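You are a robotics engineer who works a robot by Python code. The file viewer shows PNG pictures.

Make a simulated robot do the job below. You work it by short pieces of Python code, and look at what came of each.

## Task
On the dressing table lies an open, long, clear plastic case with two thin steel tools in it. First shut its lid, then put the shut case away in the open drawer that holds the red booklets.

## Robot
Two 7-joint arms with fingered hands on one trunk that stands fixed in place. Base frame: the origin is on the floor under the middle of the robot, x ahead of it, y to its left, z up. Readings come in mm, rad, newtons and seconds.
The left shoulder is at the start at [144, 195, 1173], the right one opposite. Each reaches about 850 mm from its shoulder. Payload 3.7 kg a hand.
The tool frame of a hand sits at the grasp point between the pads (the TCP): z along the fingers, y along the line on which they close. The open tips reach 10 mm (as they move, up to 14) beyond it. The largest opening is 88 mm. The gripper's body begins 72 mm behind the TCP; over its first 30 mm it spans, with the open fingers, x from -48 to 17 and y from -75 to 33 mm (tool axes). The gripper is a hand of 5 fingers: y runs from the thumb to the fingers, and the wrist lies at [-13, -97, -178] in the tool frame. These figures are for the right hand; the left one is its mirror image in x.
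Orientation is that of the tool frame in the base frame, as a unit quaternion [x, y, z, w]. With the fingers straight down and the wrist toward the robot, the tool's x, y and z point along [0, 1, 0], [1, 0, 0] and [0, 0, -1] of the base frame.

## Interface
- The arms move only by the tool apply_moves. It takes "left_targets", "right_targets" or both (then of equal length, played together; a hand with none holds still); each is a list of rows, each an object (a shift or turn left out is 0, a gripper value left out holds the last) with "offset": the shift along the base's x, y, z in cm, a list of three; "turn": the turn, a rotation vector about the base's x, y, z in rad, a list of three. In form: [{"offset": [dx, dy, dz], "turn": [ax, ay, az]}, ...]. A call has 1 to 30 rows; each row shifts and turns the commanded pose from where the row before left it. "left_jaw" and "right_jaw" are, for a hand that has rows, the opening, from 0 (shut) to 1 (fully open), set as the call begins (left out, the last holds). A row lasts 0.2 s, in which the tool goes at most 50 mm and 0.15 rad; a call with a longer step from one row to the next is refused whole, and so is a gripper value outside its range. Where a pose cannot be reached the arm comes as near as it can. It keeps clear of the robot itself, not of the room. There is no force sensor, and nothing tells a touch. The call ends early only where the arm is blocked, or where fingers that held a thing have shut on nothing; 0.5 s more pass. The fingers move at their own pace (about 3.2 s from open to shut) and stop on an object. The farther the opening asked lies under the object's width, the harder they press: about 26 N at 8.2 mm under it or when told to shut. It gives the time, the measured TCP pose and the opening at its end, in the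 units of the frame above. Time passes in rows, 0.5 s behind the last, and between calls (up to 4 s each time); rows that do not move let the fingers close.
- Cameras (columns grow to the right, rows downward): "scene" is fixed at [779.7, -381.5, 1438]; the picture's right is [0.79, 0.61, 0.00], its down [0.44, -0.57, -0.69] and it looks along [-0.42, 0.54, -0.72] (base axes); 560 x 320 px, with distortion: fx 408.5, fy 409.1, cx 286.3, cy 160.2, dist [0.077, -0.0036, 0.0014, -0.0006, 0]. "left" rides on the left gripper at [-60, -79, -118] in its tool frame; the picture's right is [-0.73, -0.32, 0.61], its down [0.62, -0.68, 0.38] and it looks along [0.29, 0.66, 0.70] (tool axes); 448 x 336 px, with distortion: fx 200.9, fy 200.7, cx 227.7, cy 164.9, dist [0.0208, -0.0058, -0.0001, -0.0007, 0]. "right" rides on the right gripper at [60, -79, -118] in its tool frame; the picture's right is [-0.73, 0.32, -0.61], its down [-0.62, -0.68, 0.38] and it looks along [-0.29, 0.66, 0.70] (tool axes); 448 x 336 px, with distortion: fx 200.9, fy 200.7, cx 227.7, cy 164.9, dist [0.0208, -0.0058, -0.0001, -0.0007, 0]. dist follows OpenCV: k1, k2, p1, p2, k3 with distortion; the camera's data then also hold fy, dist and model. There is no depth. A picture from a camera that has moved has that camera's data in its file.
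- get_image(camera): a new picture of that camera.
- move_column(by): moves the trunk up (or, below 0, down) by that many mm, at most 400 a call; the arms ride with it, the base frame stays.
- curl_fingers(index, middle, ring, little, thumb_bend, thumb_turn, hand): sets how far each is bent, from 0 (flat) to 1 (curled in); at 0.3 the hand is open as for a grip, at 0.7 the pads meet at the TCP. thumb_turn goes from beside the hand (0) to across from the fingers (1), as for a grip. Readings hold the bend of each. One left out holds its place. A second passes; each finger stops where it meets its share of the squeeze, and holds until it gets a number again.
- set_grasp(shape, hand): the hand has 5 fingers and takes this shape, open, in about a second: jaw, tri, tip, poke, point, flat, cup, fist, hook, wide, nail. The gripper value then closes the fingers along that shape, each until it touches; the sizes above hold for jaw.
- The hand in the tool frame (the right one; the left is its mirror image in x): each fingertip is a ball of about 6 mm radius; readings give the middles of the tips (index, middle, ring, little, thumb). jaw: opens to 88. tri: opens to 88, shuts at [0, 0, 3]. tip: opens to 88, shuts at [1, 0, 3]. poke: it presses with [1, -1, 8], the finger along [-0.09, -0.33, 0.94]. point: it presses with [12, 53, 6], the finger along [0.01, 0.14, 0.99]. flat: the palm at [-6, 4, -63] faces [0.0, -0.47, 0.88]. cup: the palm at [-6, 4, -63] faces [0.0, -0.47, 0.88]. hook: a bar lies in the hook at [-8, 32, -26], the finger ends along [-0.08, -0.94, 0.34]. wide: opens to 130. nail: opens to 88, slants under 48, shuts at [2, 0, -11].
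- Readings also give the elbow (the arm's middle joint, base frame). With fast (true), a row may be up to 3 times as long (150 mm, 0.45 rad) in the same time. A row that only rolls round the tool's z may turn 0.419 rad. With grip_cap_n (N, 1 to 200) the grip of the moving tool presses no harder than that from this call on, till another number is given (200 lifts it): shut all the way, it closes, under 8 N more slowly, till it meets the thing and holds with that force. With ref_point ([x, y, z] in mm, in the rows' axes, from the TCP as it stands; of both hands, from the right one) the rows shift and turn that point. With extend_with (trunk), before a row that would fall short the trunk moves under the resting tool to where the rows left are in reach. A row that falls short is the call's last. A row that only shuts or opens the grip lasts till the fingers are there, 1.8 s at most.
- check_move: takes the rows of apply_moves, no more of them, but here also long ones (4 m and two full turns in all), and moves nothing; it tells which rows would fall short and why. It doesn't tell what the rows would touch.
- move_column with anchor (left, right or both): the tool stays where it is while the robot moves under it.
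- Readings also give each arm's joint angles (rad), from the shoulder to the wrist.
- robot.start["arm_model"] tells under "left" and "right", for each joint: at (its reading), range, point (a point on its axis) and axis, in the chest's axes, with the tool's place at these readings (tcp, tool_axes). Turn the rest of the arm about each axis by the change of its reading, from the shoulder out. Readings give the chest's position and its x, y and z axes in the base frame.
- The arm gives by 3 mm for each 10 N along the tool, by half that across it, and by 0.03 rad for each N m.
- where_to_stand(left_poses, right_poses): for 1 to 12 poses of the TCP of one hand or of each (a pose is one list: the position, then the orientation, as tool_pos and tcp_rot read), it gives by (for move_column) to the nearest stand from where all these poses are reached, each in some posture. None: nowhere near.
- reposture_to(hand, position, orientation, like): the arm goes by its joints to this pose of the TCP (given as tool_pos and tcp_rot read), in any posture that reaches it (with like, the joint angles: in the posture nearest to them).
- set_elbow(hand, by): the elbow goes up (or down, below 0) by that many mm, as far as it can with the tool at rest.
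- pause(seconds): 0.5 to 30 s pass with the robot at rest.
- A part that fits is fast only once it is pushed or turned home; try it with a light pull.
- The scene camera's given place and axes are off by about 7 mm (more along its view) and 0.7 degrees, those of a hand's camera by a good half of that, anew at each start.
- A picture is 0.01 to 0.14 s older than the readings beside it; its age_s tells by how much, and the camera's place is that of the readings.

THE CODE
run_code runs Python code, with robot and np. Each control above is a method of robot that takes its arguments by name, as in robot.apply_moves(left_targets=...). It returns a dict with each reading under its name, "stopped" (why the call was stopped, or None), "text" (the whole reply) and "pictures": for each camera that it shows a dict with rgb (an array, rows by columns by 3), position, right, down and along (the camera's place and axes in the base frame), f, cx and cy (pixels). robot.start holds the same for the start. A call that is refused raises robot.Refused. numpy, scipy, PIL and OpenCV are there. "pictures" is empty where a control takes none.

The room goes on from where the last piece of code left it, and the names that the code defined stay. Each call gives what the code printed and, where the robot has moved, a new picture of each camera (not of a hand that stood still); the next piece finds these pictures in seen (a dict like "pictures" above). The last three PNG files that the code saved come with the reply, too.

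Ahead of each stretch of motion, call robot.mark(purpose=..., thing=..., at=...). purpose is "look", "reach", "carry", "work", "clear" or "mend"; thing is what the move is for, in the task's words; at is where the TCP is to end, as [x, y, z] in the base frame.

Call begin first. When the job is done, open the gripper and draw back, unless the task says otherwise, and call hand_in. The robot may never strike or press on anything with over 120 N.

Request:
begin()

```text
The code runs in /workdir/runs/start0.
t: 0.0
left_tool_pos: [526.0, 270.1, 1043.2]
left_tcp_rot: [0.707, 0.707, 0.001, 0.0]
left_finger_gap: 87.4
left_shape: jaw
left_bend: [0.3, 0.3, 0.3, 0.3, 0.3, 0.97]
left_fingertips: [[-5.2, 49.0, 2.1], [9.4, 50.4, 2.9], [23.4, 49.6, 0.2], [35.3, 47.8, -16.4], [0.6, -49.8, 1.4]]
left_joint angles: [0.873, 0.791, -0.061, 2.354, 0.869, -1.979, 0.618]
left_elbow: [291.4, 426.9, 991.1]
right_tool_pos: [514.7, -244.8, 1044.9]
right_tcp_rot: [0.707, 0.707, 0.0, -0.001]
right_finger_gap: 87.9
right_shape: jaw
right_bend: [0.3, 0.3, 0.3, 0.3, 0.3, 0.97]
right_fingertips: [[5.6, 49.0, 1.7], [-8.0, 49.9, 3.8], [-23.2, 50.3, 0.4], [-36.2, 47.7, -16.6], [-0.2, -49.6, 1.2]]
right_joint angles: [1.304, 1.244, -0.724, 2.414, -2.047, 1.566, -2.129]
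right_elbow: [261.6, -501.3, 1123.7]
trunk travel left (down, up): [-194.0, 221.0]
chest position: [124.1, -0.7, 1180.2]
chest axes: [[0.9487, 0.0, -0.3161], [0.0, 1.0, 0.0], [0.3161, 0.0, 0.9487]]
at 0 s; pictures: scene, right, left
```

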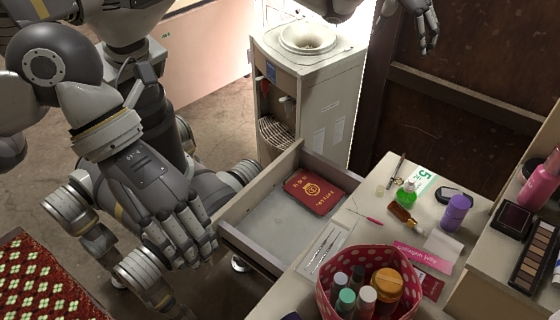

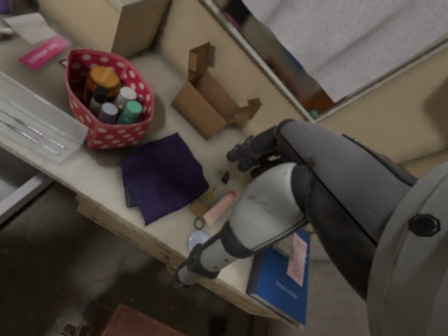

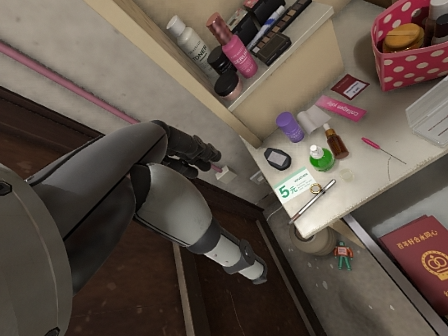

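```python
import cv2, json
from PIL import Image
S=robot.start
print([k for k in S])
P0=S['pictures']
for k,v in P0.items():
    print(k,{a:(b if a!='rgb' else b.shape) for a,b in v.items()})
def crop(p,box,s,name):
    im=p['rgb'] if isinstance(p,dict) else p
    x0,y0,x1,y1=box
    c=cv2.resize(np.ascontiguousarray(im[y0:y1,x0:x1]).astype(np.uint8),None,fx=s,fy=s,interpolation=cv2.INTER_CUBIC)
    Image.fromarray(c).save(name)
crop(P0['scene'],(200,120,480,320),4,'a.png')
crop(P0['right'],(0,20,180,220),5,'b.png')
crop(P0['left'],(270,20,448,336),4,'c.png')
print(S['arm_model'])
```

```text
['stopped', 'text', 't', 'left_tool_pos', 'left_tcp_rot', 'left_finger_gap', 'left_shape', 'left_bend', 'left_fingertips', 'left_joint angles', 'left_elbow', 'right_tool_pos', 'right_tcp_rot', 'right_finger_gap', 'right_shape', 'right_bend', 'right_fingertips', 'right_joint angles', 'right_elbow', 'trunk travel left (down, up)', 'chest position', 'chest axes', 'pictures', 'arm_model']
scene {'position': array([ 779.7, -381.5, 1438. ]), 'right': array([0.7892, 0.6142, 0.    ]), 'down': array([ 0.4444, -0.5711, -0.6902]), 'along': array([-0.4239,  0.5447, -0.7236]), 'f': 408.5, 'cx': 286.3, 'cy': 160.2, 'fy': 409.1, 'dist': array([ 0.077 , -0.0036,  0.0014, -0.0006,  0.    ]), 'model': 'radial', 'age_s': 0.063, 'rgb': (320, 560, 3)}
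right {'position': array([ 436. , -185.5, 1161.9]), 'right': array([ 0.3215, -0.7273,  0.6064]), 'down': array([-0.6825, -0.622 , -0.384 ]), 'along': array([ 0.6564, -0.2904, -0.6963]), 'f': 200.9, 'cx': 227.7, 'cy': 164.9, 'fy': 200.7, 'dist': array([ 0.0208, -0.0058, -0.0001, -0.0007,  0.    ]), 'model': 'radial', 'age_s': 0.044, 'rgb': (336, 448, 3)}
left {'position': array([ 447.7,  208.5, 1161.8]), 'right': array([-0.3238, -0.7252, -0.6077]), 'down': array([-0.6821,  0.624 , -0.3813]), 'along': array([ 0.6557,  0.291 , -0.6968]), 'f': 200.9, 'cx': 227.7, 'cy': 164.9, 'fy': 200.7, 'dist': array([ 0.0208, -0.0058, -0.0001, -0.0007,  0.    ]), 'model': 'radial', 'age_s': 0.038, 'rgb': (336, 448, 3)}
{'left': {'at': [0.87301, 0.79116, -0.06109, 2.35427, 0.869, -1.97955, 0.61837], 'range': [[-1.15192, 2.96706], [-0.40143, 2.56563], [-2.56563, 2.56563], [0.03491, 2.51327], [-2.86234, 2.86234], [-2.00713, 2.00713], [-3.00197, 3.00197]], 'point': [[20.0, 125.0, 0.0], [20.0, 195.0, 0.0], [73.8, 266.0, -45.1], [219.5, 430.4, -128.2], [254.9, 392.3, -39.6], [275.3, 281.0, 136.1], [320.5, 281.1, 104.8]], 'axis': [[0.0, -1.0, 0.0], [0.6426, 0.0, 0.7662], [-0.5387, -0.7111, 0.4518], [0.5046, -0.7017, -0.5029], [-0.0977, 0.5323, -0.8409], [-0.3293, -0.8146, -0.4774], [-0.8229, -0.0003, 0.5681]], 'slides': [False, False, False, False, False, False, False], 'tcp': [423.3, 268.5, -2.1], 'tool_axes': [[-0.0001, 1.0, 0.0004], [0.949, 0.0, 0.3153], [0.3153, 0.0005, -0.949]]}, 'right': {'at': [1.30376, 1.24512, -0.72501, 2.41327, -2.04779, 1.56626, -2.1286], 'range': [[-1.15192, 2.96706], [-0.40143, 2.56563], [-2.56563, 2.56563], [0.03491, 2.51327], [-2.86234, 2.86234], [-2.00713, 2.00713], [-3.00197, 3.00197]], 'point': [[20.0, -125.0, 0.0], [20.0, -195.0, 0.0], [50.8, -289.6, -8.4], [146.8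, -504.0, -11.4], [200.9, -434.7, 41.9], [264.5, -257.5, 132.4], [309.8, -257.5, 101.2]], 'axis': [[0.0, -1.0, 0.0], [-0.2639, 0.0, -0.9645], [0.3086, -0.9475, -0.0844], [-0.509, -0.2395, 0.8268], [0.3046, 0.8483, 0.4332], [-0.4815, 0.5295, -0.6984], [0.8232, -0.0003, -0.5678]], 'slides': [False, False, False, False, False, False, False], 'tcp': [412.6, -245.0, -5.7], 'tool_axes': [[0.0004, 1.0, 0.0], [0.9488, -0.0004, 0.3158], [0.3158, -0.0001, -0.9488]]}}
at 0 s; pictures: a.png, b.png, c.png
```

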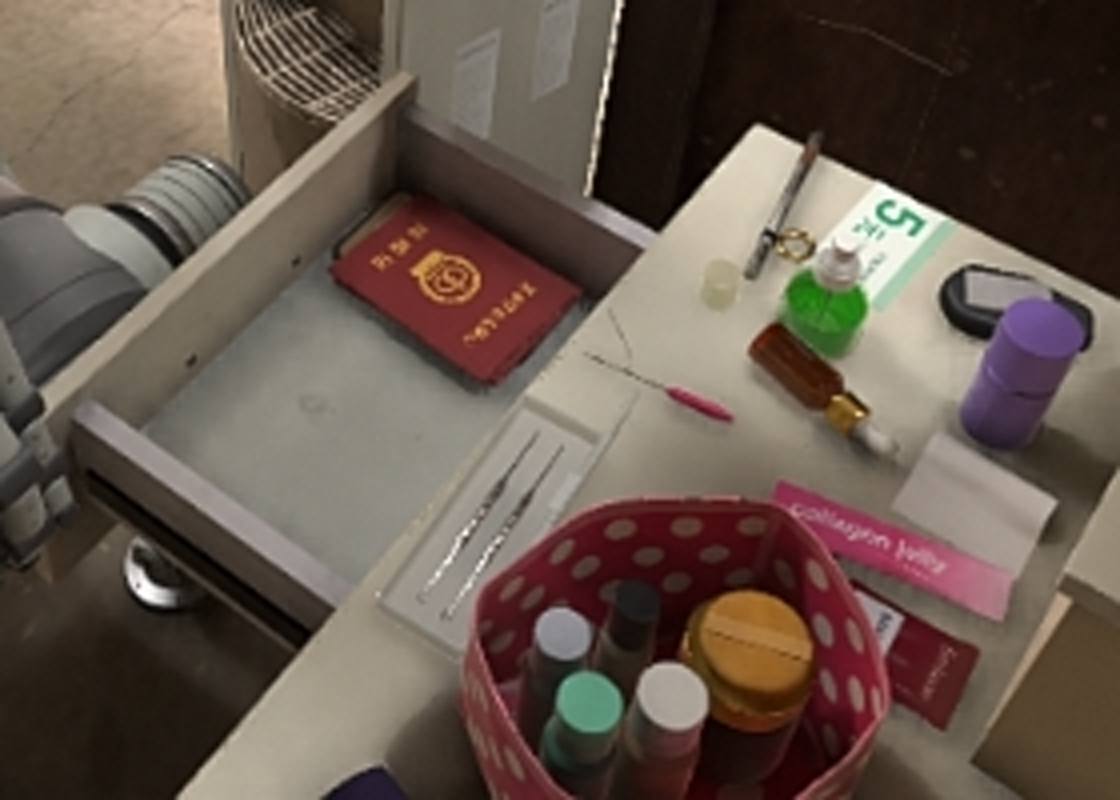

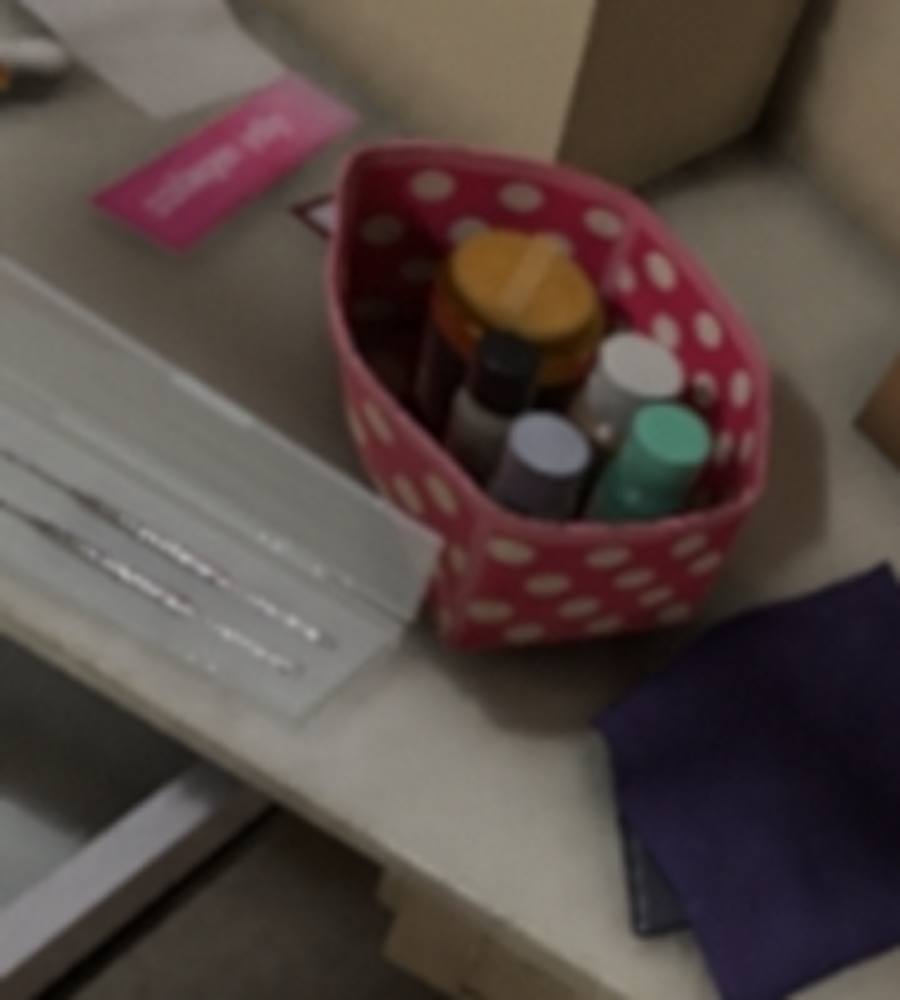

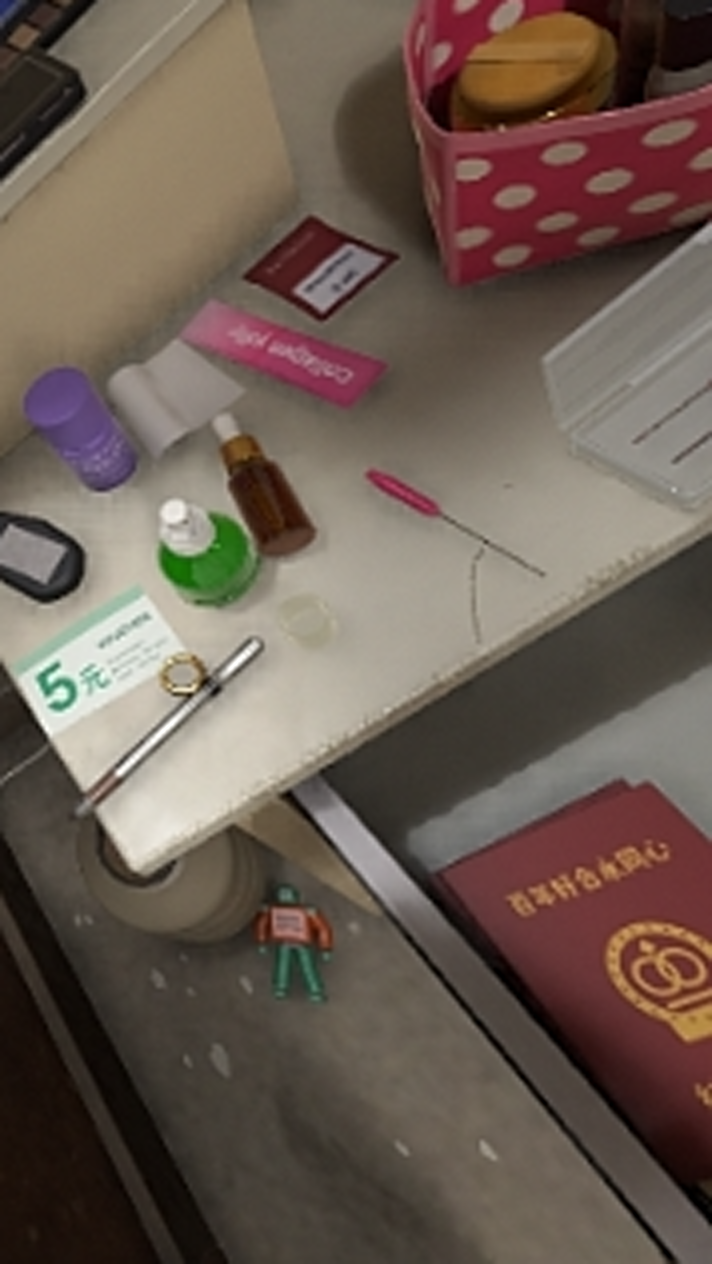

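```python
from scipy.spatial.transform import Rotation as Rot
np.set_printoptions(precision=1,suppress=True)
def Kd(p): return np.array([[p['f'],0,p['cx']],[0,p['fy'],p['cy']],[0,0,1.]]),np.array(p['dist'],float)
def Rc(p): return np.array([p['right'],p['down'],p['along']]).T
def ray(p,uv):
    K,d=Kd(p); n=cv2.undistortPoints(np.array([[uv]],float),K,d)[0,0]
    v=Rc(p)@np.array([n[0],n[1],1]); return np.array(p['position'],float),v/np.linalg.norm(v)
def proj(p,X):
    X=np.atleast_2d(np.array(X,float)); K,d=Kd(p)
    Y=(X-p['position'])@Rc(p)
    return cv2.projectPoints(Y,np.zeros(3),np.zeros(3),K,d)[0][:,0]
def onz(p,uv,z):
    o,v=ray(p,uv); return o+v*(z-o[2])/v[2]
def tri(obs):
    A=np.zeros((3,3));b=np.zeros(3);rs=[]
    for p,uv in obs:
        o,v=ray(p,uv);M=np.eye(3)-np.outer(v,v);A+=M;b+=M@o;rs.append((o,M))
    X=np.linalg.solve(A,b); return X,np.array([np.linalg.norm(M@(X-o)) for o,M in rs])
def uc(x0,y0,s): return lambda u,v:(x0+(u+.5)/s-.5,y0+(v+.5)/s-.5)
a=uc(200,120,4);b=uc(0,20,5);c=uc(270,20,4)
sc,ri,le=P0['scene'],P0['right'],P0['left']
print('sachet1',tri([(sc,a(777,481)),(ri,b(95,203)),(le,c(350,407))]))
print('sachet2',tri([(ri,b(183,252)),(le,c(387,366))]))
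print('sachet3',tri([(sc,a(1003,620)),(ri,b(360,118)),(le,c(213,300))]))
print('table corner',tri([(sc,a(757,124)),(le,c(140,872))]))
print('pink tool',tri([(sc,a(732,418)),(le,c(367,474))]))
print('pink tool tip',tri([(sc,a(585,353)),(le,c(544,575))]))
print('lid corner L',tri([(sc,a(638,393)),(le,c(543,360))]))
print('case front R',tri([(sc,a(378,600)),(ri,b(295,722))]))
print('case front L',tri([(sc,a(527,400)),(le,c(692,503))]))
print('case back L',tri([(sc,a(600,437)),(le,c(570,435))]))
print('booklet',tri([(sc,a(583,291)),(le,c(440,875))]))
print('green cap',tri([(sc,a(588,700)),(ri,b(672,437))]))
print('gold cap',tri([(sc,a(755,638)),(ri,b(523,280)),(le,c(535,62))]))
crop(sc,(280,205,380,295),10,'a.png')
crop(ri,(0,60,110,180),9,'b.png')
crop(le,(388,60,448,160),10,'c.png')
```

```text
sachet1 (array([677.7,  86.8, 766.6]), array([2.4, 2. , 4. ]))
sachet2 (array([685.1,  63.6, 765.5]), array([3., 3.]))
sachet3 (array([787.1,  84.5, 766.6]), array([2. , 3.1, 3.6]))
table corner (array([554.1, 297.6, 763.4]), array([0.6, 0.6]))
pink tool (array([644.9, 105. , 767.7]), array([3.2, 3.2]))
pink tool tip (array([566.8,  94.5, 766.4]), array([2.8, 2.8]))
lid corner L (array([614.9,  51.7, 820.6]), array([2.4, 2.4]))
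case front R (array([564.9, -81.9, 767.7]), array([0.5, 0.5]))
case front L (array([560.2,  47.7, 771.6]), array([1.4, 1.4]))
case back L (array([602.9,  50.1, 776.1]), array([3.6, 3.6]))
booklet (array([509.8, 198.1, 672.8]), array([1., 1.]))
green cap (array([ 679.9, -107.8,  860.9]), array([0.4, 0.4]))
gold cap (array([713.7, -32.8, 837.6]), array([1.7, 2.3, 2.2]))
at 0 s; pictures: a.png, b.png, c.png
```

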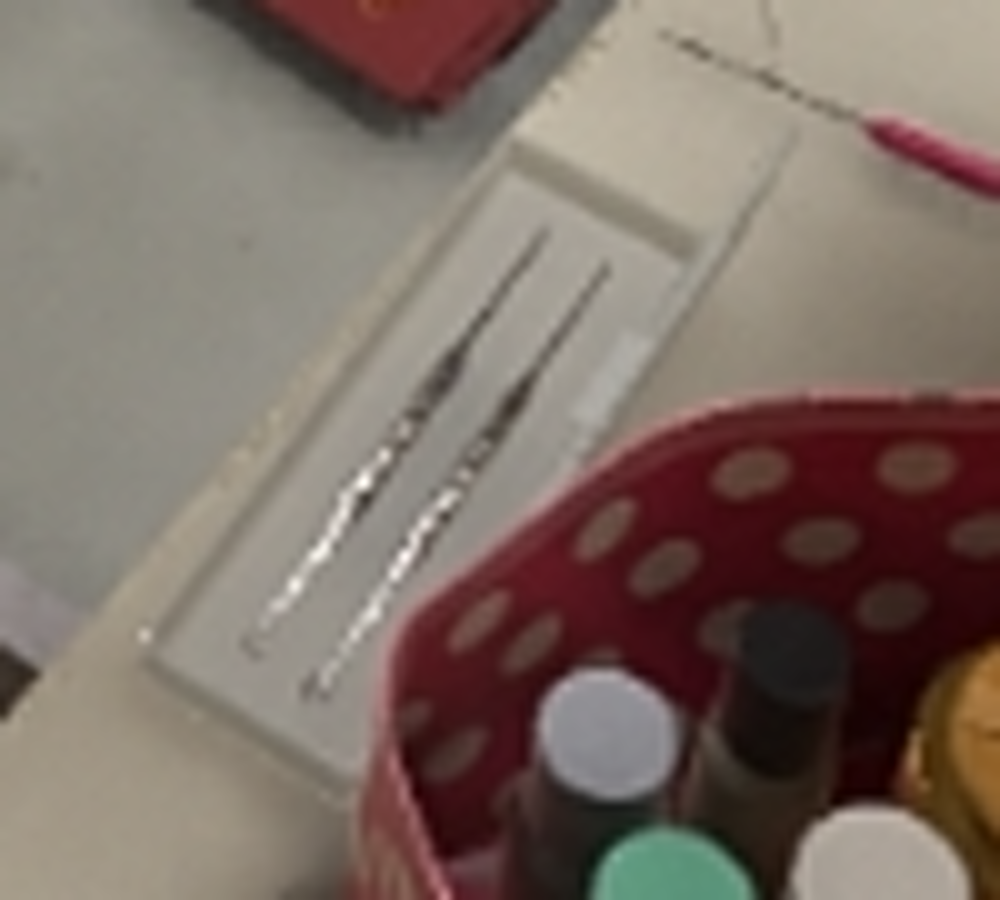

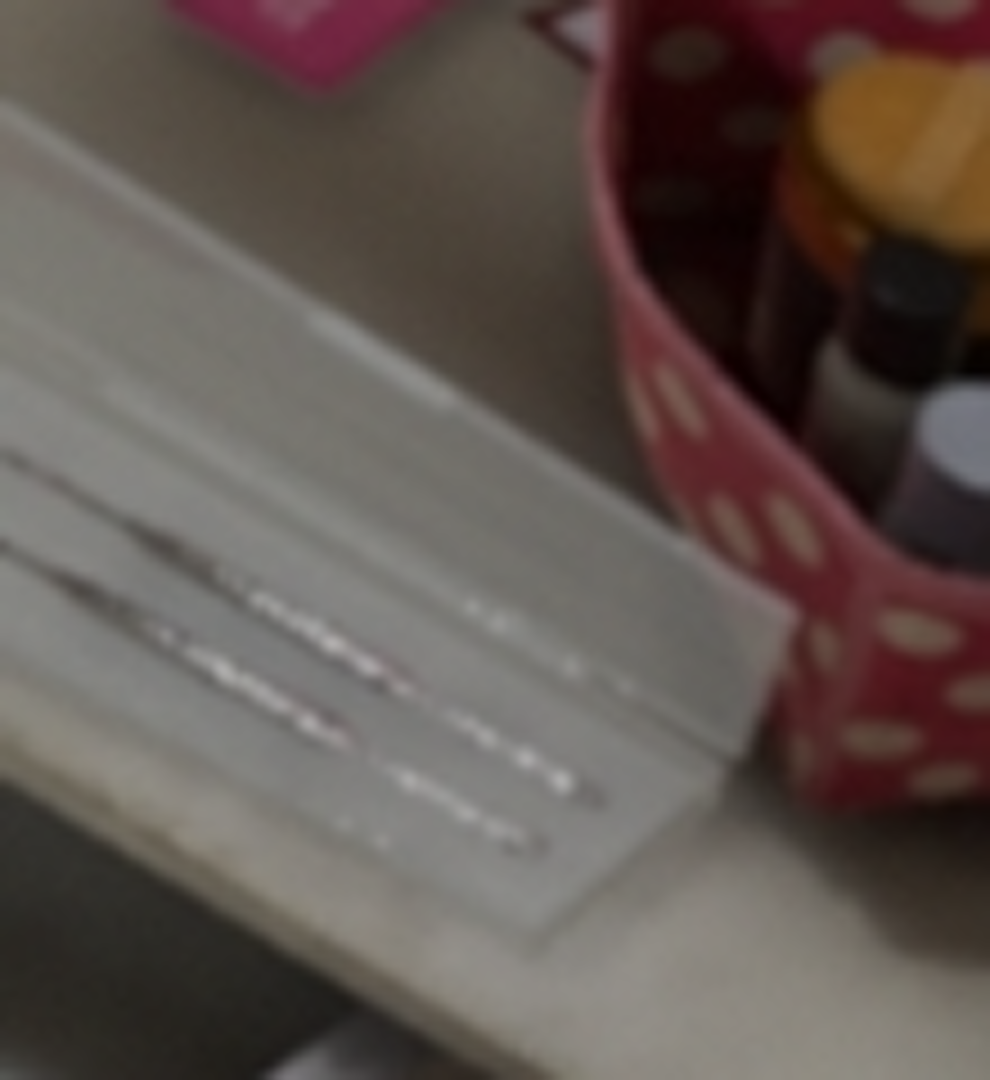

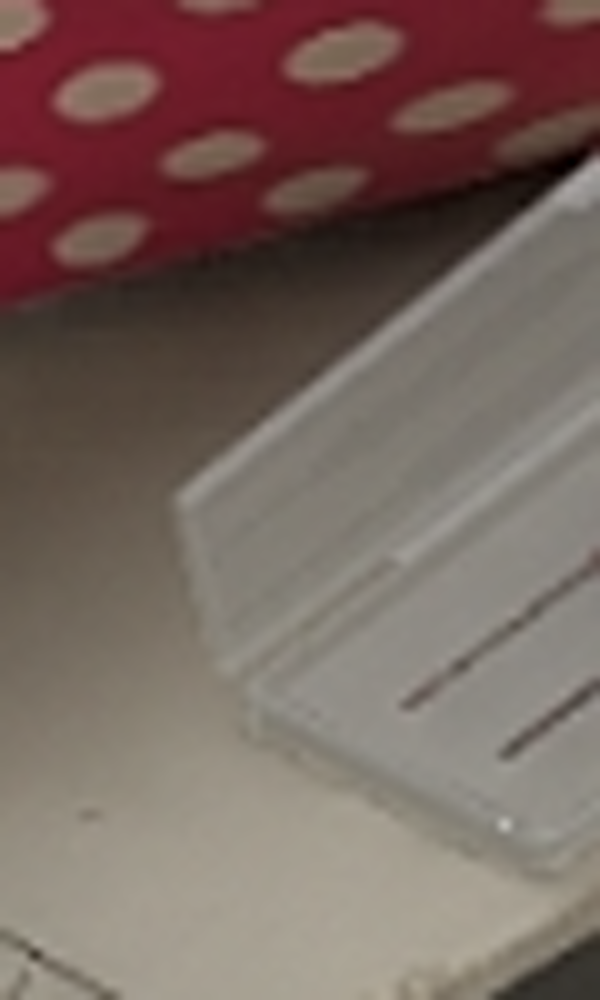

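```python
a2=uc(280,205,10);b2=uc(0,60,9);c2=uc(388,60,10)
print('tool tips',tri([(sc,a2(548,230)),(le,c2(500,757))]),tri([(sc,a2(610,263)),(le,c2(403,710))]))
print('tool loops',tri([(sc,a2(252,650)),(ri,b2(530,845))]),tri([(sc,a2(313,690)),(ri,b2(592,795))]))
print('FL top',tri([(sc,a2(515,138)),(le,c2(545,848))]))
print('BL top',tri([(sc,a2(705,238)),(le,c2(245,695))]))
print('FR top',tri([(sc,a2(145,635)),(ri,b2(535,915))]))
print('lid L',tri([(sc,a2(797,130)),(le,c2(177,497))]))
print('latch L',tri([(sc,a2(640,335)),(le,c2(565,200)),(ri,b2(315,315))]))
print('latch R',tri([(sc,a2(585,420)),(ri,b2(450,400))]))
print('lid R',onz(ri,b2(797,612),820))
print('hinge R',onz(ri,b2(735,765),777))
print('basket base', onz(ri,b(455,650),765),onz(ri,b(690,620),765),onz(le,c(452,285),765),onz(le,c(700,225),765))
print('basket rim', tri([(sc,a(478,592)),(ri,b(490,520))]), tri([(sc,a(775,503)),(ri,b(350,155)),(le,c(440,143))]))
for uv in [(335,300),(390,410),(330,250)]: print(onz(ri,b(*uv),860))
for uv in [(575,510),(520,560),(660,497)]: print(onz(sc,a(*uv),860))
print('table edge',[onz(sc,a(*uv),765) for uv in [(178,798),(360,590),(657,240)]],[onz(ri,b(*uv),765) for uv in [(0,605),(620,990)]],[onz(le,c(*uv),765) for uv in [(700,528),(300,762)]])
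# drawer
for z in (700,710,720,730,740):
    print(z,'R side in',onz(sc,a(90,400),z),onz(sc,a(355,592),z),onz(ri,b(200,765),z),onz(ri,b(0,920),z),'| L side in',onz(sc,a(410,115),z),onz(sc,a(645,255),z),onz(le,c(320,775),z),onz(le,c(712,1210),z))
crop(sc,(200,125,370,295),6,'a.png')
crop(ri,(0,120,160,336),5,'b.png')
crop(le,(330,160,448,336),6,'c.png')
```

```text
tool tips (array([575.6,  37.8, 769.6]), array([2.8, 2.8])) (array([589.3,  38.9, 769.8]), array([2.9, 2.9]))
tool loops (array([579.4, -68.9, 765.9]), array([0.8, 0.8])) (array([592.8, -68.8, 766.9]), array([1., 1.]))
FL top (array([560. ,  48. , 775.3]), array([2.3, 2.3]))
BL top (array([602.5,  51.2, 776.1]), array([3.1, 3.1]))
FR top (array([565.7, -82.2, 775.9]), array([1.5, 1.5]))
lid L (array([615. ,  51.8, 821.6]), array([2.4, 2.4]))
latch L (array([614.9,  -3.4, 822.3]), array([1.7, 4. , 3.1]))
latch R (array([614.9, -22.4, 818.6]), array([0.8, 0.8]))
lid R [620.  -79.2 820. ]
hinge R [609.3 -81.3 777. ]
basket base [616.8 -94.1 765. ] [ 686.7 -142.7  765. ] [703.   18.1 765. ] [653.  -45.3 765. ]
basket rim (array([619.8, -91.1, 847.9]), array([0., 0.])) (array([695.9,  17. , 853.5]), array([3. , 2.7, 5.3]))
[640.8 -23.3 860. ]
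[622.3 -55.8 860. ]
[653.8 -10.6 860. ]
[633.2 -42.8 860. ]
[628.2 -75.4 860. ]
[657.1 -16.3 860. ]
table edge [array([ 552.2, -202.1,  765. ]), array([554.5, -82.3, 765. ]), array([554.2, 182.7, 765. ])] [array([549.5,  -7.9, 765. ]), array([ 548.1, -213.6,  765. ])] [array([554.6,  51.5, 765. ]), array([558.1, 212.4, 765. ])]
700 R side in [346.7 -53.4 700. ] [531.5 -55.8 700. ] [557.5 -55.8 700. ] [490.1 -57.  700. ] | L side in [353.7 232.1 700. ] [532.8 222.7 700. ] [566.4 209.8 700. ] [386.3 205.8 700. ]
710 R side in [352.6 -57.9 710. ] [534.9 -60.2 710. ] [554.9 -58.6 710. ] [488.9 -59.8 710. ] | L side in [359.5 223.7 710. ] [536.1 214.5 710. ] [563.8 209.8 710. ] [387.6 205.8 710. ]
720 R side in [358.4 -62.3 720. ] [538.2 -64.6 720. ] [552.3 -61.4 720. ] [487.7 -62.6 720. ] | L side in [365.2 215.4 720. ] [539.5 206.3 720. ] [561.2 209.8 720. ] [389.  205.9 720. ]
730 R side in [364.3 -66.8 730. ] [541.6 -69.1 730. ] [549.6 -64.2 730. ] [486.5 -65.4 730. ] | L side in [371.  207.1 730. ] [542.8 198.1 730. ] [558.7 209.8 730. ] [390.3 205.9 730. ]
740 R side in [370.2 -71.2 740. ] [545.  -73.5 740. ] [547. -67. 740.] [485.4 -68.1 740. ] | L side in [376.8 198.8 740. ] [546.2 189.9 740. ] [556.1 209.7 740. ] [391.6 206.  740. ]
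at 0 s; pictures: a.png, b.png, c.png
```

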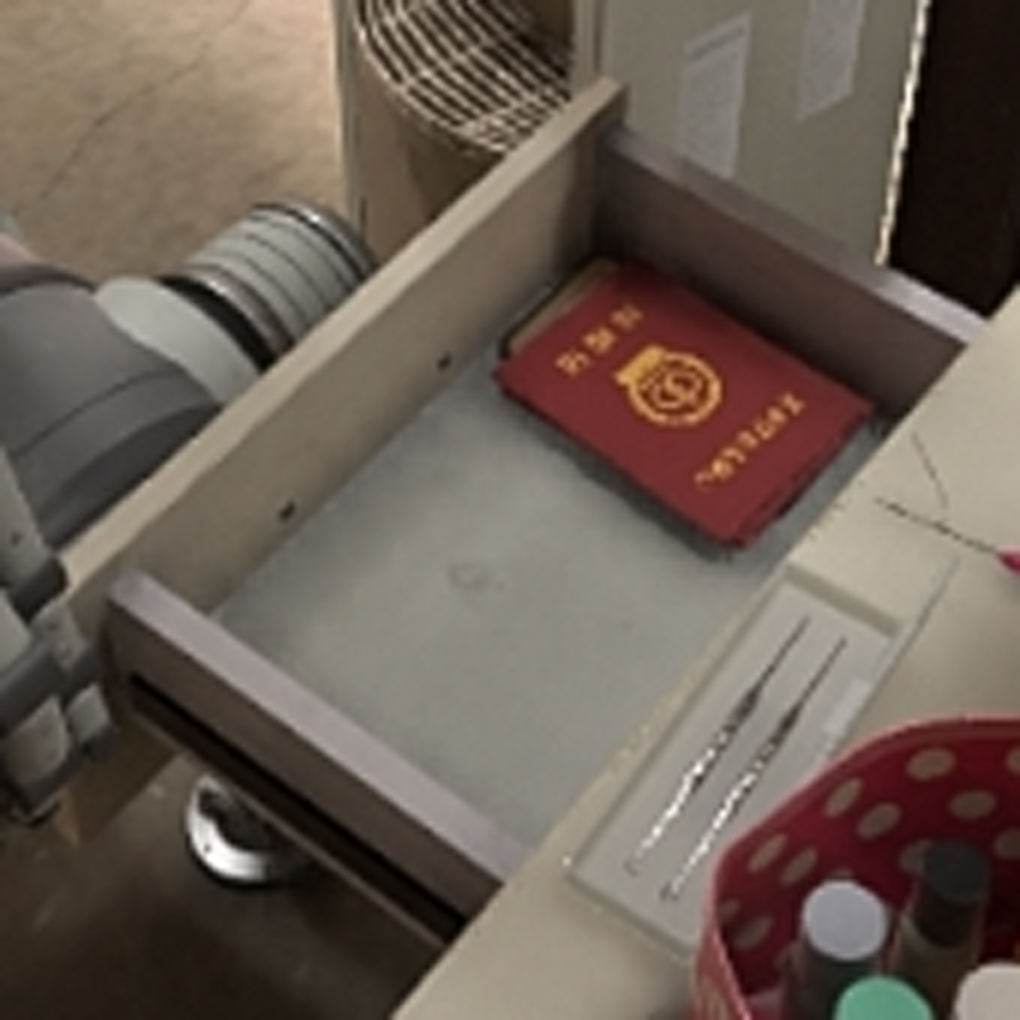

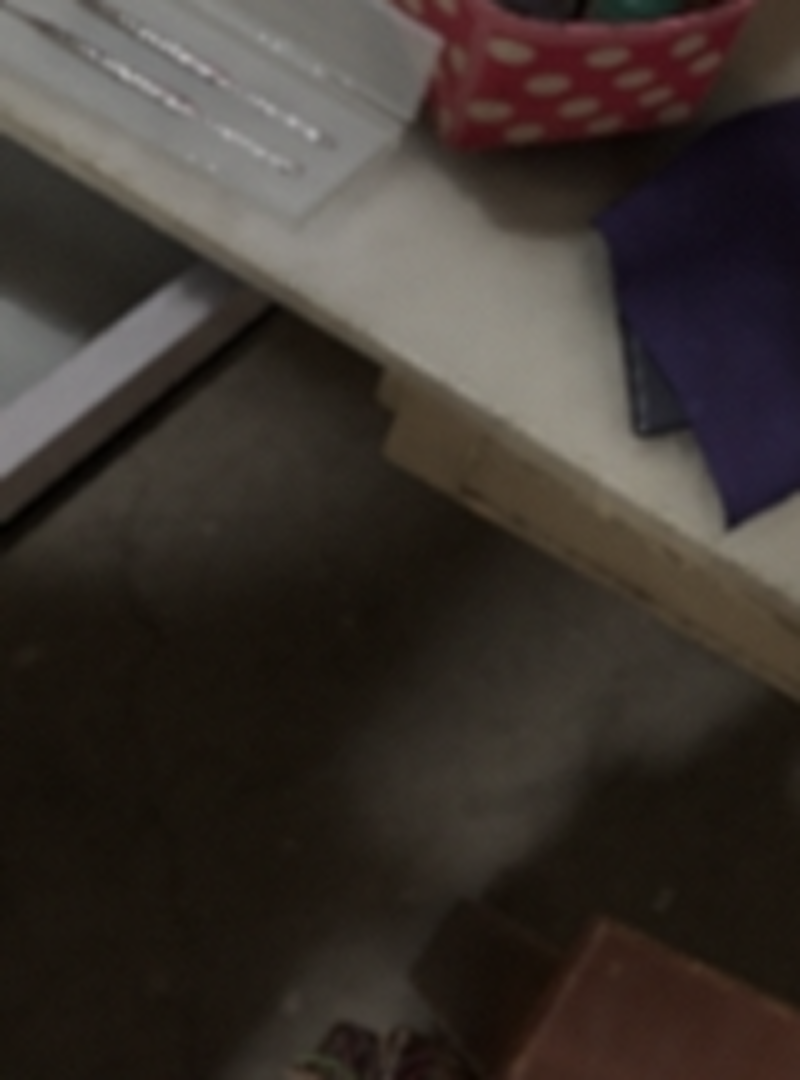

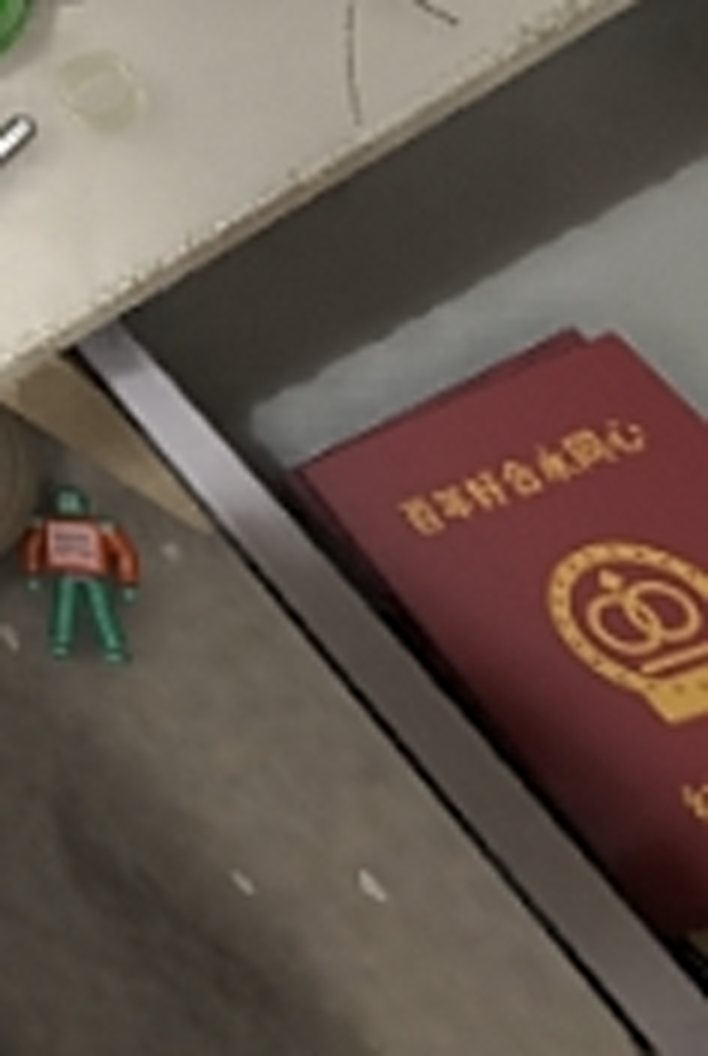

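```python
a3=uc(200,125,6);c3=uc(330,160,6)
def onx(p,uv,x):
    o,v=ray(p,uv); return o+v*(x-o[0])/v[0]
def ony(p,uv,y):
    o,v=ray(p,uv); return o+v*(y-o[1])/v[1]
print('floor/front',onx(sc,a3(215,612),360),onx(sc,a3(480,355),363))
print('front top',onx(sc,a3(625,92),365),onx(sc,a3(300,390),362),onx(sc,a3(75,600),360))
print('booklet corners',tri([(sc,a3(738,540)),(le,c3(612,333))]),onz(sc,a3(497,375),672),onz(sc,a3(625,262),672))
print('basket rim',[onz(ri,b(*uv),850) for uv in [(335,300),(390,410),(330,250)]],[onz(sc,a(*uv),850) for uv in [(575,510),(520,560),(660,497)]],[onz(le,c(*uv),850) for uv in [(440,143),(570,125),(700,98)]])
q=[0.7071,0.7071,0,0]
r=robot.where_to_stand(left_poses=[[581,5,815]+q,[584,-5,775]+q,[470,30,665]+q,[520,-10,785]+q]); print(r['text'])
cur=np.array(S['left_tool_pos'])
pts=[[575,5,880],[581,5,815],[520,-10,785],[584,-5,775],[584,-5,810],[470,30,800],[470,30,665]]
rows=[];p=cur
for t in pts:
    rows.append({'offset':list((np.array(t)-p)/10)});p=np.array(t)
print(robot.check_move(left_targets=rows)['text'])
```

```text
floor/front [360.  -30.6 659.1] [363.  126.8 664.7]
front top [365.  221.4 744.5] [362.   23.3 740.3] [360.  -90.7 735.7]
booklet corners (array([503.8, 109.9, 673.5]), array([0.9, 0.9])) [379. 118. 672.] [383.3 200.1 672. ]
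basket rim [array([647.6, -18. , 850. ]), array([628.4, -51.5, 850. ]), array([661. ,  -4.8, 850. ])] [array([630.7, -37. , 850. ]), array([625.6, -70.1, 850. ]), array([655., -10., 850.])] [array([705.3,  14.8, 850. ]), array([672.3,  -7.1, 850. ]), array([647.3, -28.5, 850. ])]
by: 0.0
every row is in reach
left fingertips at the last pose, as now bent (base frame): [[519.0, 23.0, 664.0], [520.0, 37.0, 663.0], [520.0, 51.0, 666.0], [518.0, 64.0, 682.0], [420.0, 28.0, 665.0]]
at 0 s; pictures: scene
```

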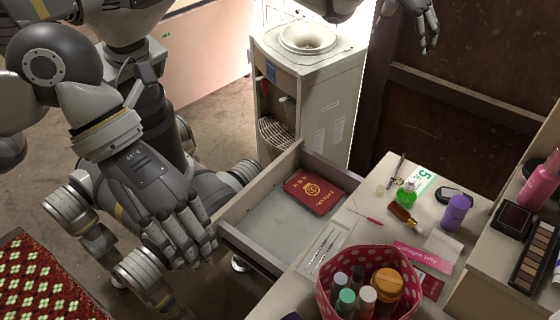

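```python
cmd={'p':np.array(S['left_tool_pos'],float),'R':Rot.from_quat(S['left_tcp_rot'])}
R0=Rot.from_quat([2**-.5,2**-.5,0,0])
def mkrows(poses):
    rows=[];p,R=cmd['p'],cmd['R']
    for P,Q in poses:
        rows.append({'offset':[float(v) for v in (np.array(P)-p)/10],'turn':[float(v) for v in (Q*R.inv()).as_rotvec()]});p,R=np.array(P,float),Q
    return rows
def play(poses,**kw):
    r=robot.apply_moves(left_targets=mkrows(poses),**kw)
    cmd['p'],cmd['R']=np.array(poses[-1][0],float),poses[-1][1]
    print('\n'.join(l for l in r['text'].split('\n') if not l.startswith('right'))); print('stopped',r['stopped'],'cmd',cmd['p'])
    return r
def path(pts,R=None,step=35,n=None,ease=True):
    pts=[cmd['p']]+[np.array(p,float) for p in pts]; R=R if R is not None else cmd['R']
    s=np.r_[0,np.cumsum([np.linalg.norm(b-a) for a,b in zip(pts,pts[1:])])]
    rv=(R*cmd['R'].inv()).as_rotvec()
    n=n or max(1,int(np.ceil(max(s[-1]/step,np.linalg.norm(rv)/0.1))))
    out=[]
    for i in range(1,n+1):
        u=i/n
        if ease: u=0.4*u+0.6*(3*u*u-2*u**3)
        out.append((np.array([np.interp(u*s[-1],s,[p[k] for p in pts]) for k in range(3)]),Rot.from_rotvec(rv*u)*cmd['R']))
    return out
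Rg=Rot.from_euler('z',2,degrees=True)*R0
robot.mark(purpose='reach',thing='lid of the clear plastic case',at=[581,3,815])
r=play(path([[578,3,865]],Rg),left_jaw=1.0)
```

```text
t: 2.5
left_tool_pos: [579.1, 2.1, 867.9]
left_tcp_rot: [0.693, 0.721, -0.001, -0.002]
left_finger_gap: 87.4
left_shape: jaw
left_bend: [0.3, 0.3, 0.3, 0.3, 0.3, 0.97]
left_fingertips: [[-5.2, 49.0, 2.1], [9.4, 50.4, 2.9], [23.4, 49.6, 0.2], [35.3, 47.8, -16.4], [0.6, -49.8, 1.4]]
left_joint angles: [1.021, 0.316, -0.998, 1.963, 0.208, -1.744, 1.075]
left_elbow: [365.6, 273.7, 936.8]
left joints allow a turn about the tool's z of: [4.189, -0.524]
trunk travel left (down, up): [-194.0, 221.0]
chest position: [124.1, -0.6, 1180.3]
chest axes: [[0.9488, -0.0001, -0.3159], [0.0, 1.0, -0.0001], [0.3159, 0.0001, 0.9488]]
stopped None cmd [578.   3. 865.]
at 2 s; pictures: scene, left
```

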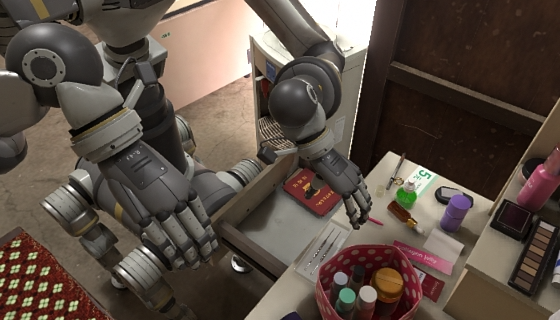

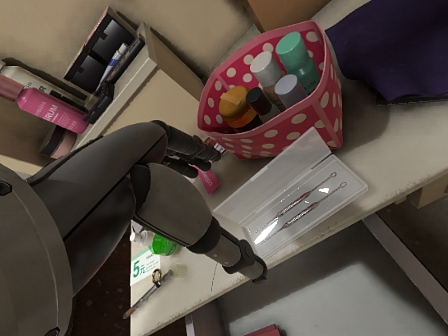

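```python
P1=dict(seen); l1=P1['left']; s1=P1['scene']
print({k:v for k,v in l1.items() if k!='rgb'})
crop(l1,(200,110,390,280),6,'a.png')
def tipsW(r):
    return np.array(r['left_tool_pos'])+Rot.from_quat(r['left_tcp_rot']).apply(np.array(r['left_fingertips']))
def overlay(p,box,s,name,pts=(),lines=()):
    x0,y0,x1,y1=box
    c=cv2.resize(np.ascontiguousarray(p['rgb'][y0:y1,x0:x1]).astype(np.uint8),None,fx=s,fy=s,interpolation=cv2.INTER_CUBIC)
    f=lambda X:((proj(p,X)-[x0,y0]+.5)*s-.5)
    for X in pts: cv2.circle(c,tuple(int(round(v)) for v in f(X)[0]),3,(0,255,0),-1)
    for L in lines: cv2.polylines(c,[np.round(f(L)).astype(np.int32)],False,(255,255,0),1)
    Image.fromarray(c).save(name)
overlay(s1,(280,160,400,290),8,'b.png',tipsW(r))
overlay(l1,(160,110,390,336),4,'c.png',tipsW(r))
```

```text
{'position': array([502.5, -59.6, 985.3]), 'right': array([-0.3, -0.7, -0.6]), 'down': array([-0.7,  0.6, -0.4]), 'along': array([ 0.6,  0.3, -0.7]), 'f': 200.9, 'cx': 227.7, 'cy': 164.9, 'fy': 200.7, 'dist': array([ 0., -0., -0., -0.,  0.]), 'model': 'radial', 'age_s': 0.033}
at 2 s; pictures: a.png, b.png, c.png
```

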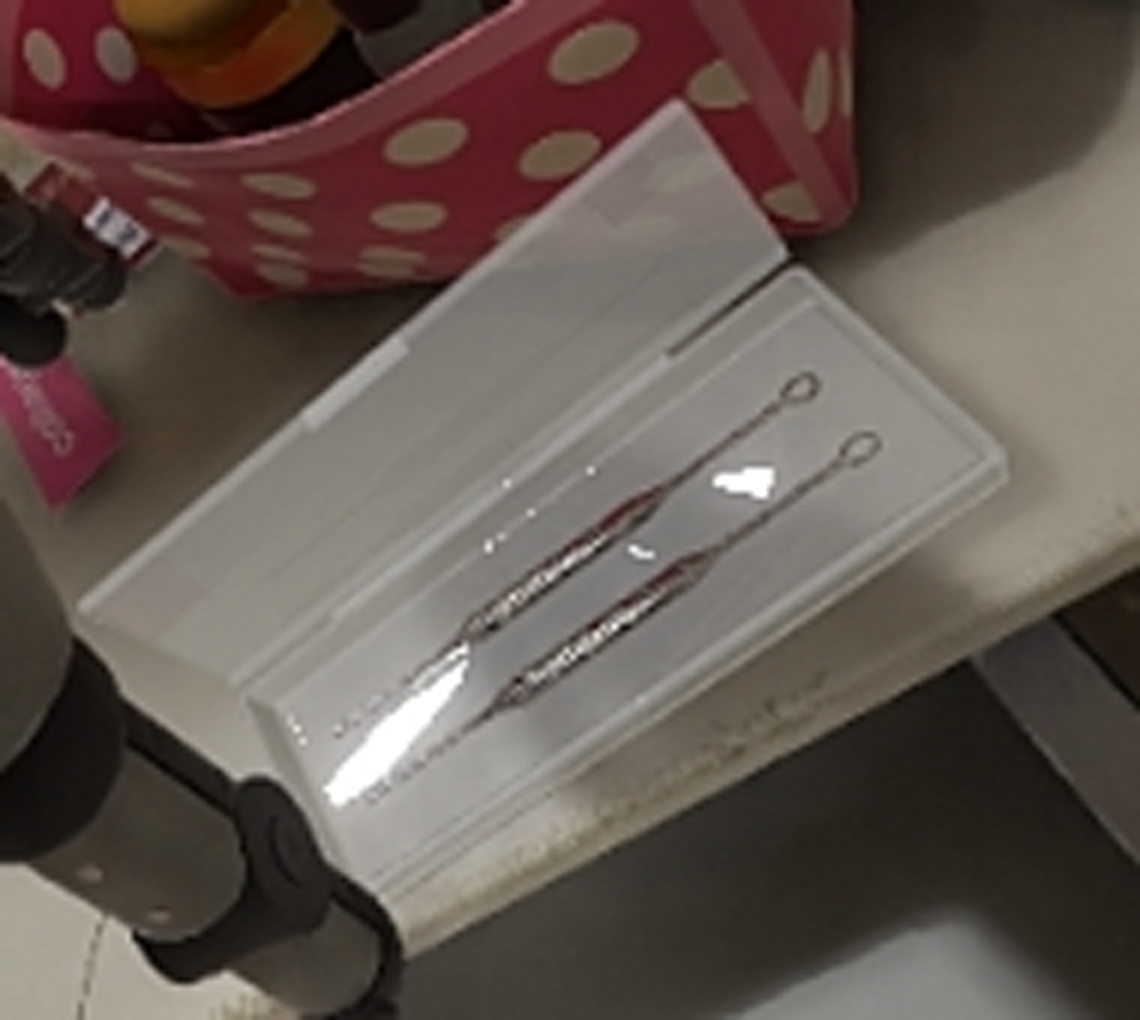

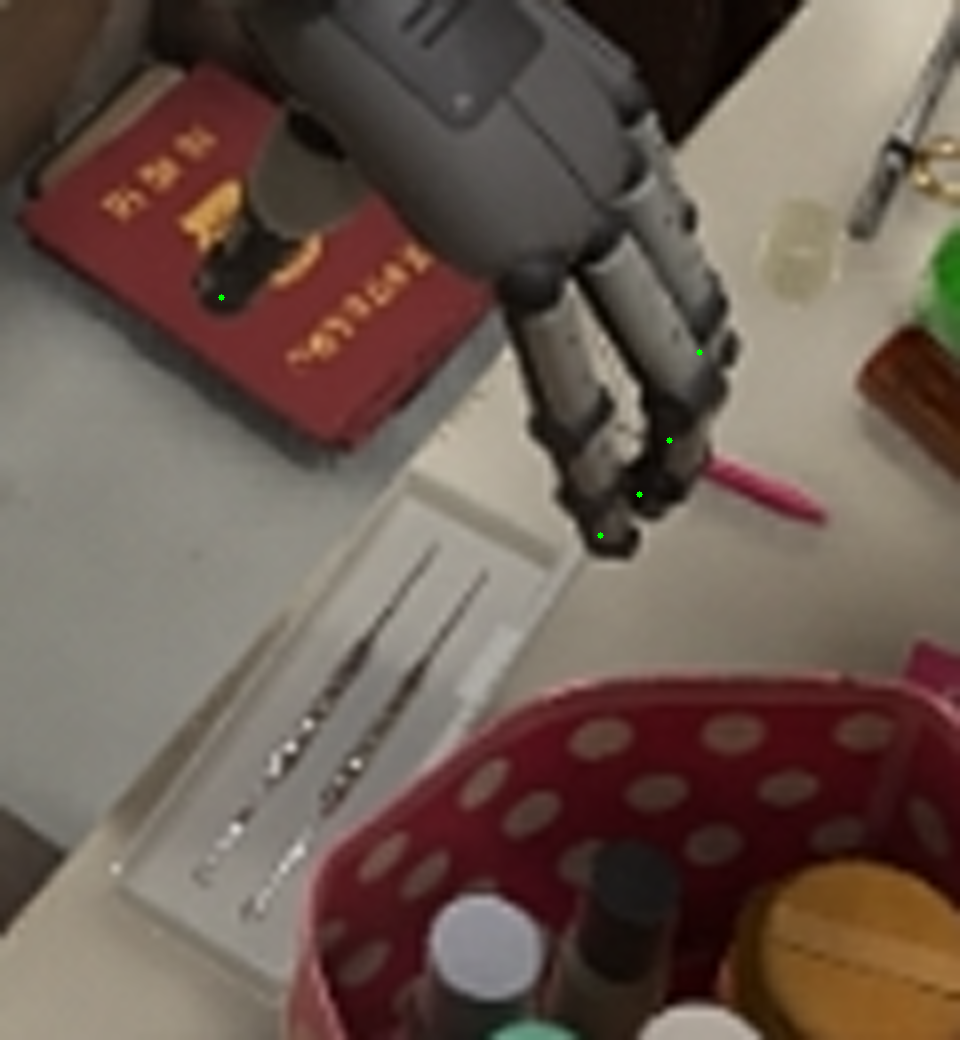

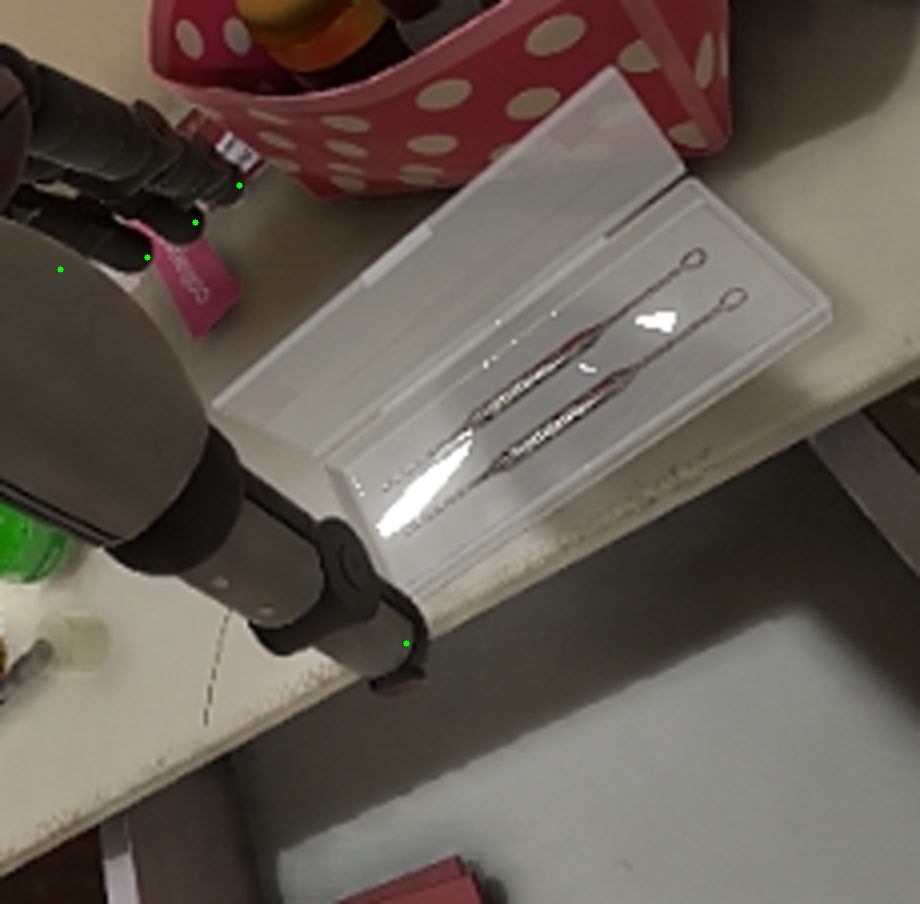

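```python
from scipy.optimize import least_squares
g=robot.get_image(camera='left'); print(g['text'][:300]); print(g['pictures']['left']['position'])
d=uc(200,110,6); e=uc(160,110,4); f8=uc(280,160,8)
views={'sc':(sc,'scene'),'ri':(ri,'right'),'le':(le,'left'),'l1':(l1,'left')}
OBS={
'sach1':[('sc',a(777,481)),('ri',b(95,203)),('le',c(350,407)),('l1',d(55,510))],
'sach2':[('ri',b(183,252)),('le',c(387,366)),('l1',d(124,440))],
'sach3':[('sc',a(1003,620)),('ri',b(360,118)),('le',c(213,300))],
'tcorner':[('sc',a(757,124)),('le',c(140,872))],
'pink':[('sc',a(732,418)),('le',c(367,474))],
'pinktip':[('sc',a(585,353)),('le',c(544,575))],
'lidL':[('sc',a2(797,130)),('le',c2(177,497)),('l1',d(78,608))],
'lidR':[('ri',b2(797,612)),('l1',d(678,98))],
'latchL':[('sc',a2(640,335)),('le',c2(565,200)),('ri',b2(315,315)),('l1',d(304,422))],
'latchR':[('sc',a2(585,420)),('ri',b2(450,400)),('l1',d(405,347))],
'loop1':[('sc',a2(252,650)),('ri',b2(530,845)),('l1',d(859,447))],
'loop2':[('sc',a2(313,690)),('ri',b2(592,795)),('l1',d(800,387))],
'tip1':[('sc',a2(548,230)),('le',c2(500,757)),('l1',d(366,800))],
'tip2':[('sc',a2(610,263)),('le',c2(403,710)),('l1',d(334,733))],
'FLt':[('sc',a2(515,138)),('le',c2(545,848))],
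'BLt':[('sc',a2(705,238)),('le',c2(245,695)),('l1',d(245,695))],
'FRt':[('sc',a2(145,635)),('ri',b2(535,915)),('l1',d(1005,452))],
'BRt':[('ri',b2(722,772)),('l1',d(797,263))],
'book1':[('sc',a(583,291)),('le',c(440,875))],
'book2':[('sc',a3(738,540)),('le',c3(612,333))],
'book3':[('le',c3(573,327)),('l1',e(458,856))],
'green':[('sc',a(588,700)),('ri',b(672,437))],
'gold':[('sc',a(755,638)),('ri',b(523,280)),('le',c(535,62))],
'hair':[('sc',a(609,309)),('le',c(480,643)),('l1',e(205,725))],
}
camidx={'scene':0,'right':1,'left':2}
def corr(p,cam,x=None):
    x=XC if x is None else x
    v=x[6*camidx[cam]:6*camidx[cam]+6]; q=dict(p); M=Rc(p)
    q['position']=np.array(p['position'])+M@v[:3]; M2=M@Rot.from_rotvec(np.radians(v[3:])).as_matrix()
    q['right'],q['down'],q['along']=M2.T; return q
KNOWN=[]
def BA():
    names=list(OBS); X0=np.concatenate([tri([(views[v][0],uv) for v,uv in OBS[n]])[0] for n in names])
    sig=np.r_[[4,4,7],[.45]*3,[2.5]*3,[.3]*3,[2.5]*3,[.3]*3]
    def res(x):
        V={k:corr(p,cn,x) for k,(p,cn) in views.items()}; out=[x[:18]/sig]
        for i,n in enumerate(names):
            for v,uv in OBS[n]: out.append((proj(V[v],x[18+3*i:21+3*i])[0]-uv)/0.5)
        for v,uv,X,s in KNOWN: out.append((proj(V[v],X)[0]-uv)/s)
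        return np.concatenate(out)
    s=least_squares(res,np.r_[np.zeros(18),X0],loss='soft_l1')
    C=np.sqrt(np.diag(np.linalg.inv(s.jac.T@s.jac)))
    print(np.round(s.x[:18],2).reshape(3,6).tolist(),np.sqrt(np.mean(s.fun**2)))
    for i,n in enumerate(names): print(n,s.x[18+3*i:21+3*i],C[18+3*i:21+3*i])
    return s.x[:18],{n:s.x[18+3*i:21+3*i] for i,n in enumerate(names)}
XC,PT=BA()
```

```text
taken
[502.5 -59.6 985.3]
[[0.79, -0.3, 2.8, -0.06, 0.03, -0.37], [1.45, -0.79, 0.76, 0.09, 0.05, 0.04], [0.53, 1.51, -0.63, 0.02, 0.19, 0.29]] 0.6593764082717656
sach1 [677.7  87.2 767. ] [2.5 2.6 2.6]
sach2 [684.4  63.  764.9] [2.5 2.6 2.6]
sach3 [786.6  84.4 767.5] [2.7 2.8 2.8]
tcorner [552.6 298.7 762.3] [2.8 2.8 3.4]
pink [643.7 106.2 766.7] [2.6 2.7 2.8]
pinktip [565.7  95.8 765. ] [2.5 2.6 2.7]
lidL [613.2  53.2 820.5] [2.3 2.5 2.4]
lidR [621.8 -80.  821.3] [2.6 2.2 3.2]
latchL [614.6  -3.  822.3] [2.3 2.4 2.4]
latchR [616.1 -23.3 820.5] [2.3 2.4 2.6]
loop1 [581.7 -68.9 768. ] [2.3 2.3 3. ]
loop2 [595.4 -68.3 768.8] [2.4 2.3 3. ]
tip1 [574.4  38.9 768. ] [2.4 2.5 2.6]
tip2 [588.4  39.8 768. ] [2.4 2.5 2.6]
FLt [558.5  49.1 773.8] [2.4 2.6 2.7]
BLt [602.   52.  774.6] [2.4 2.6 2.6]
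FRt [566.8 -82.9 777.1] [2.3 2.2 3. ]
BRt [610.6 -80.5 777.2] [2.8 2.3 4.1]
book1 [507.9 199.4 670.8] [2.8 2.9 3.5]
book2 [501.4 110.7 671.2] [2.7 2.8 3.3]
book3 [507.4 114.9 664.8] [2.6 2.8 2.8]
green [ 681.2 -108.   863.8] [2.4 2.2 2.7]
gold [713.7 -32.7 838.1] [2.5 2.4 2.6]
hair [558.3 129.4 762.2] [2.5 2.7 2.5]
at 2 s; pictures: none, as the robot has not moved
```

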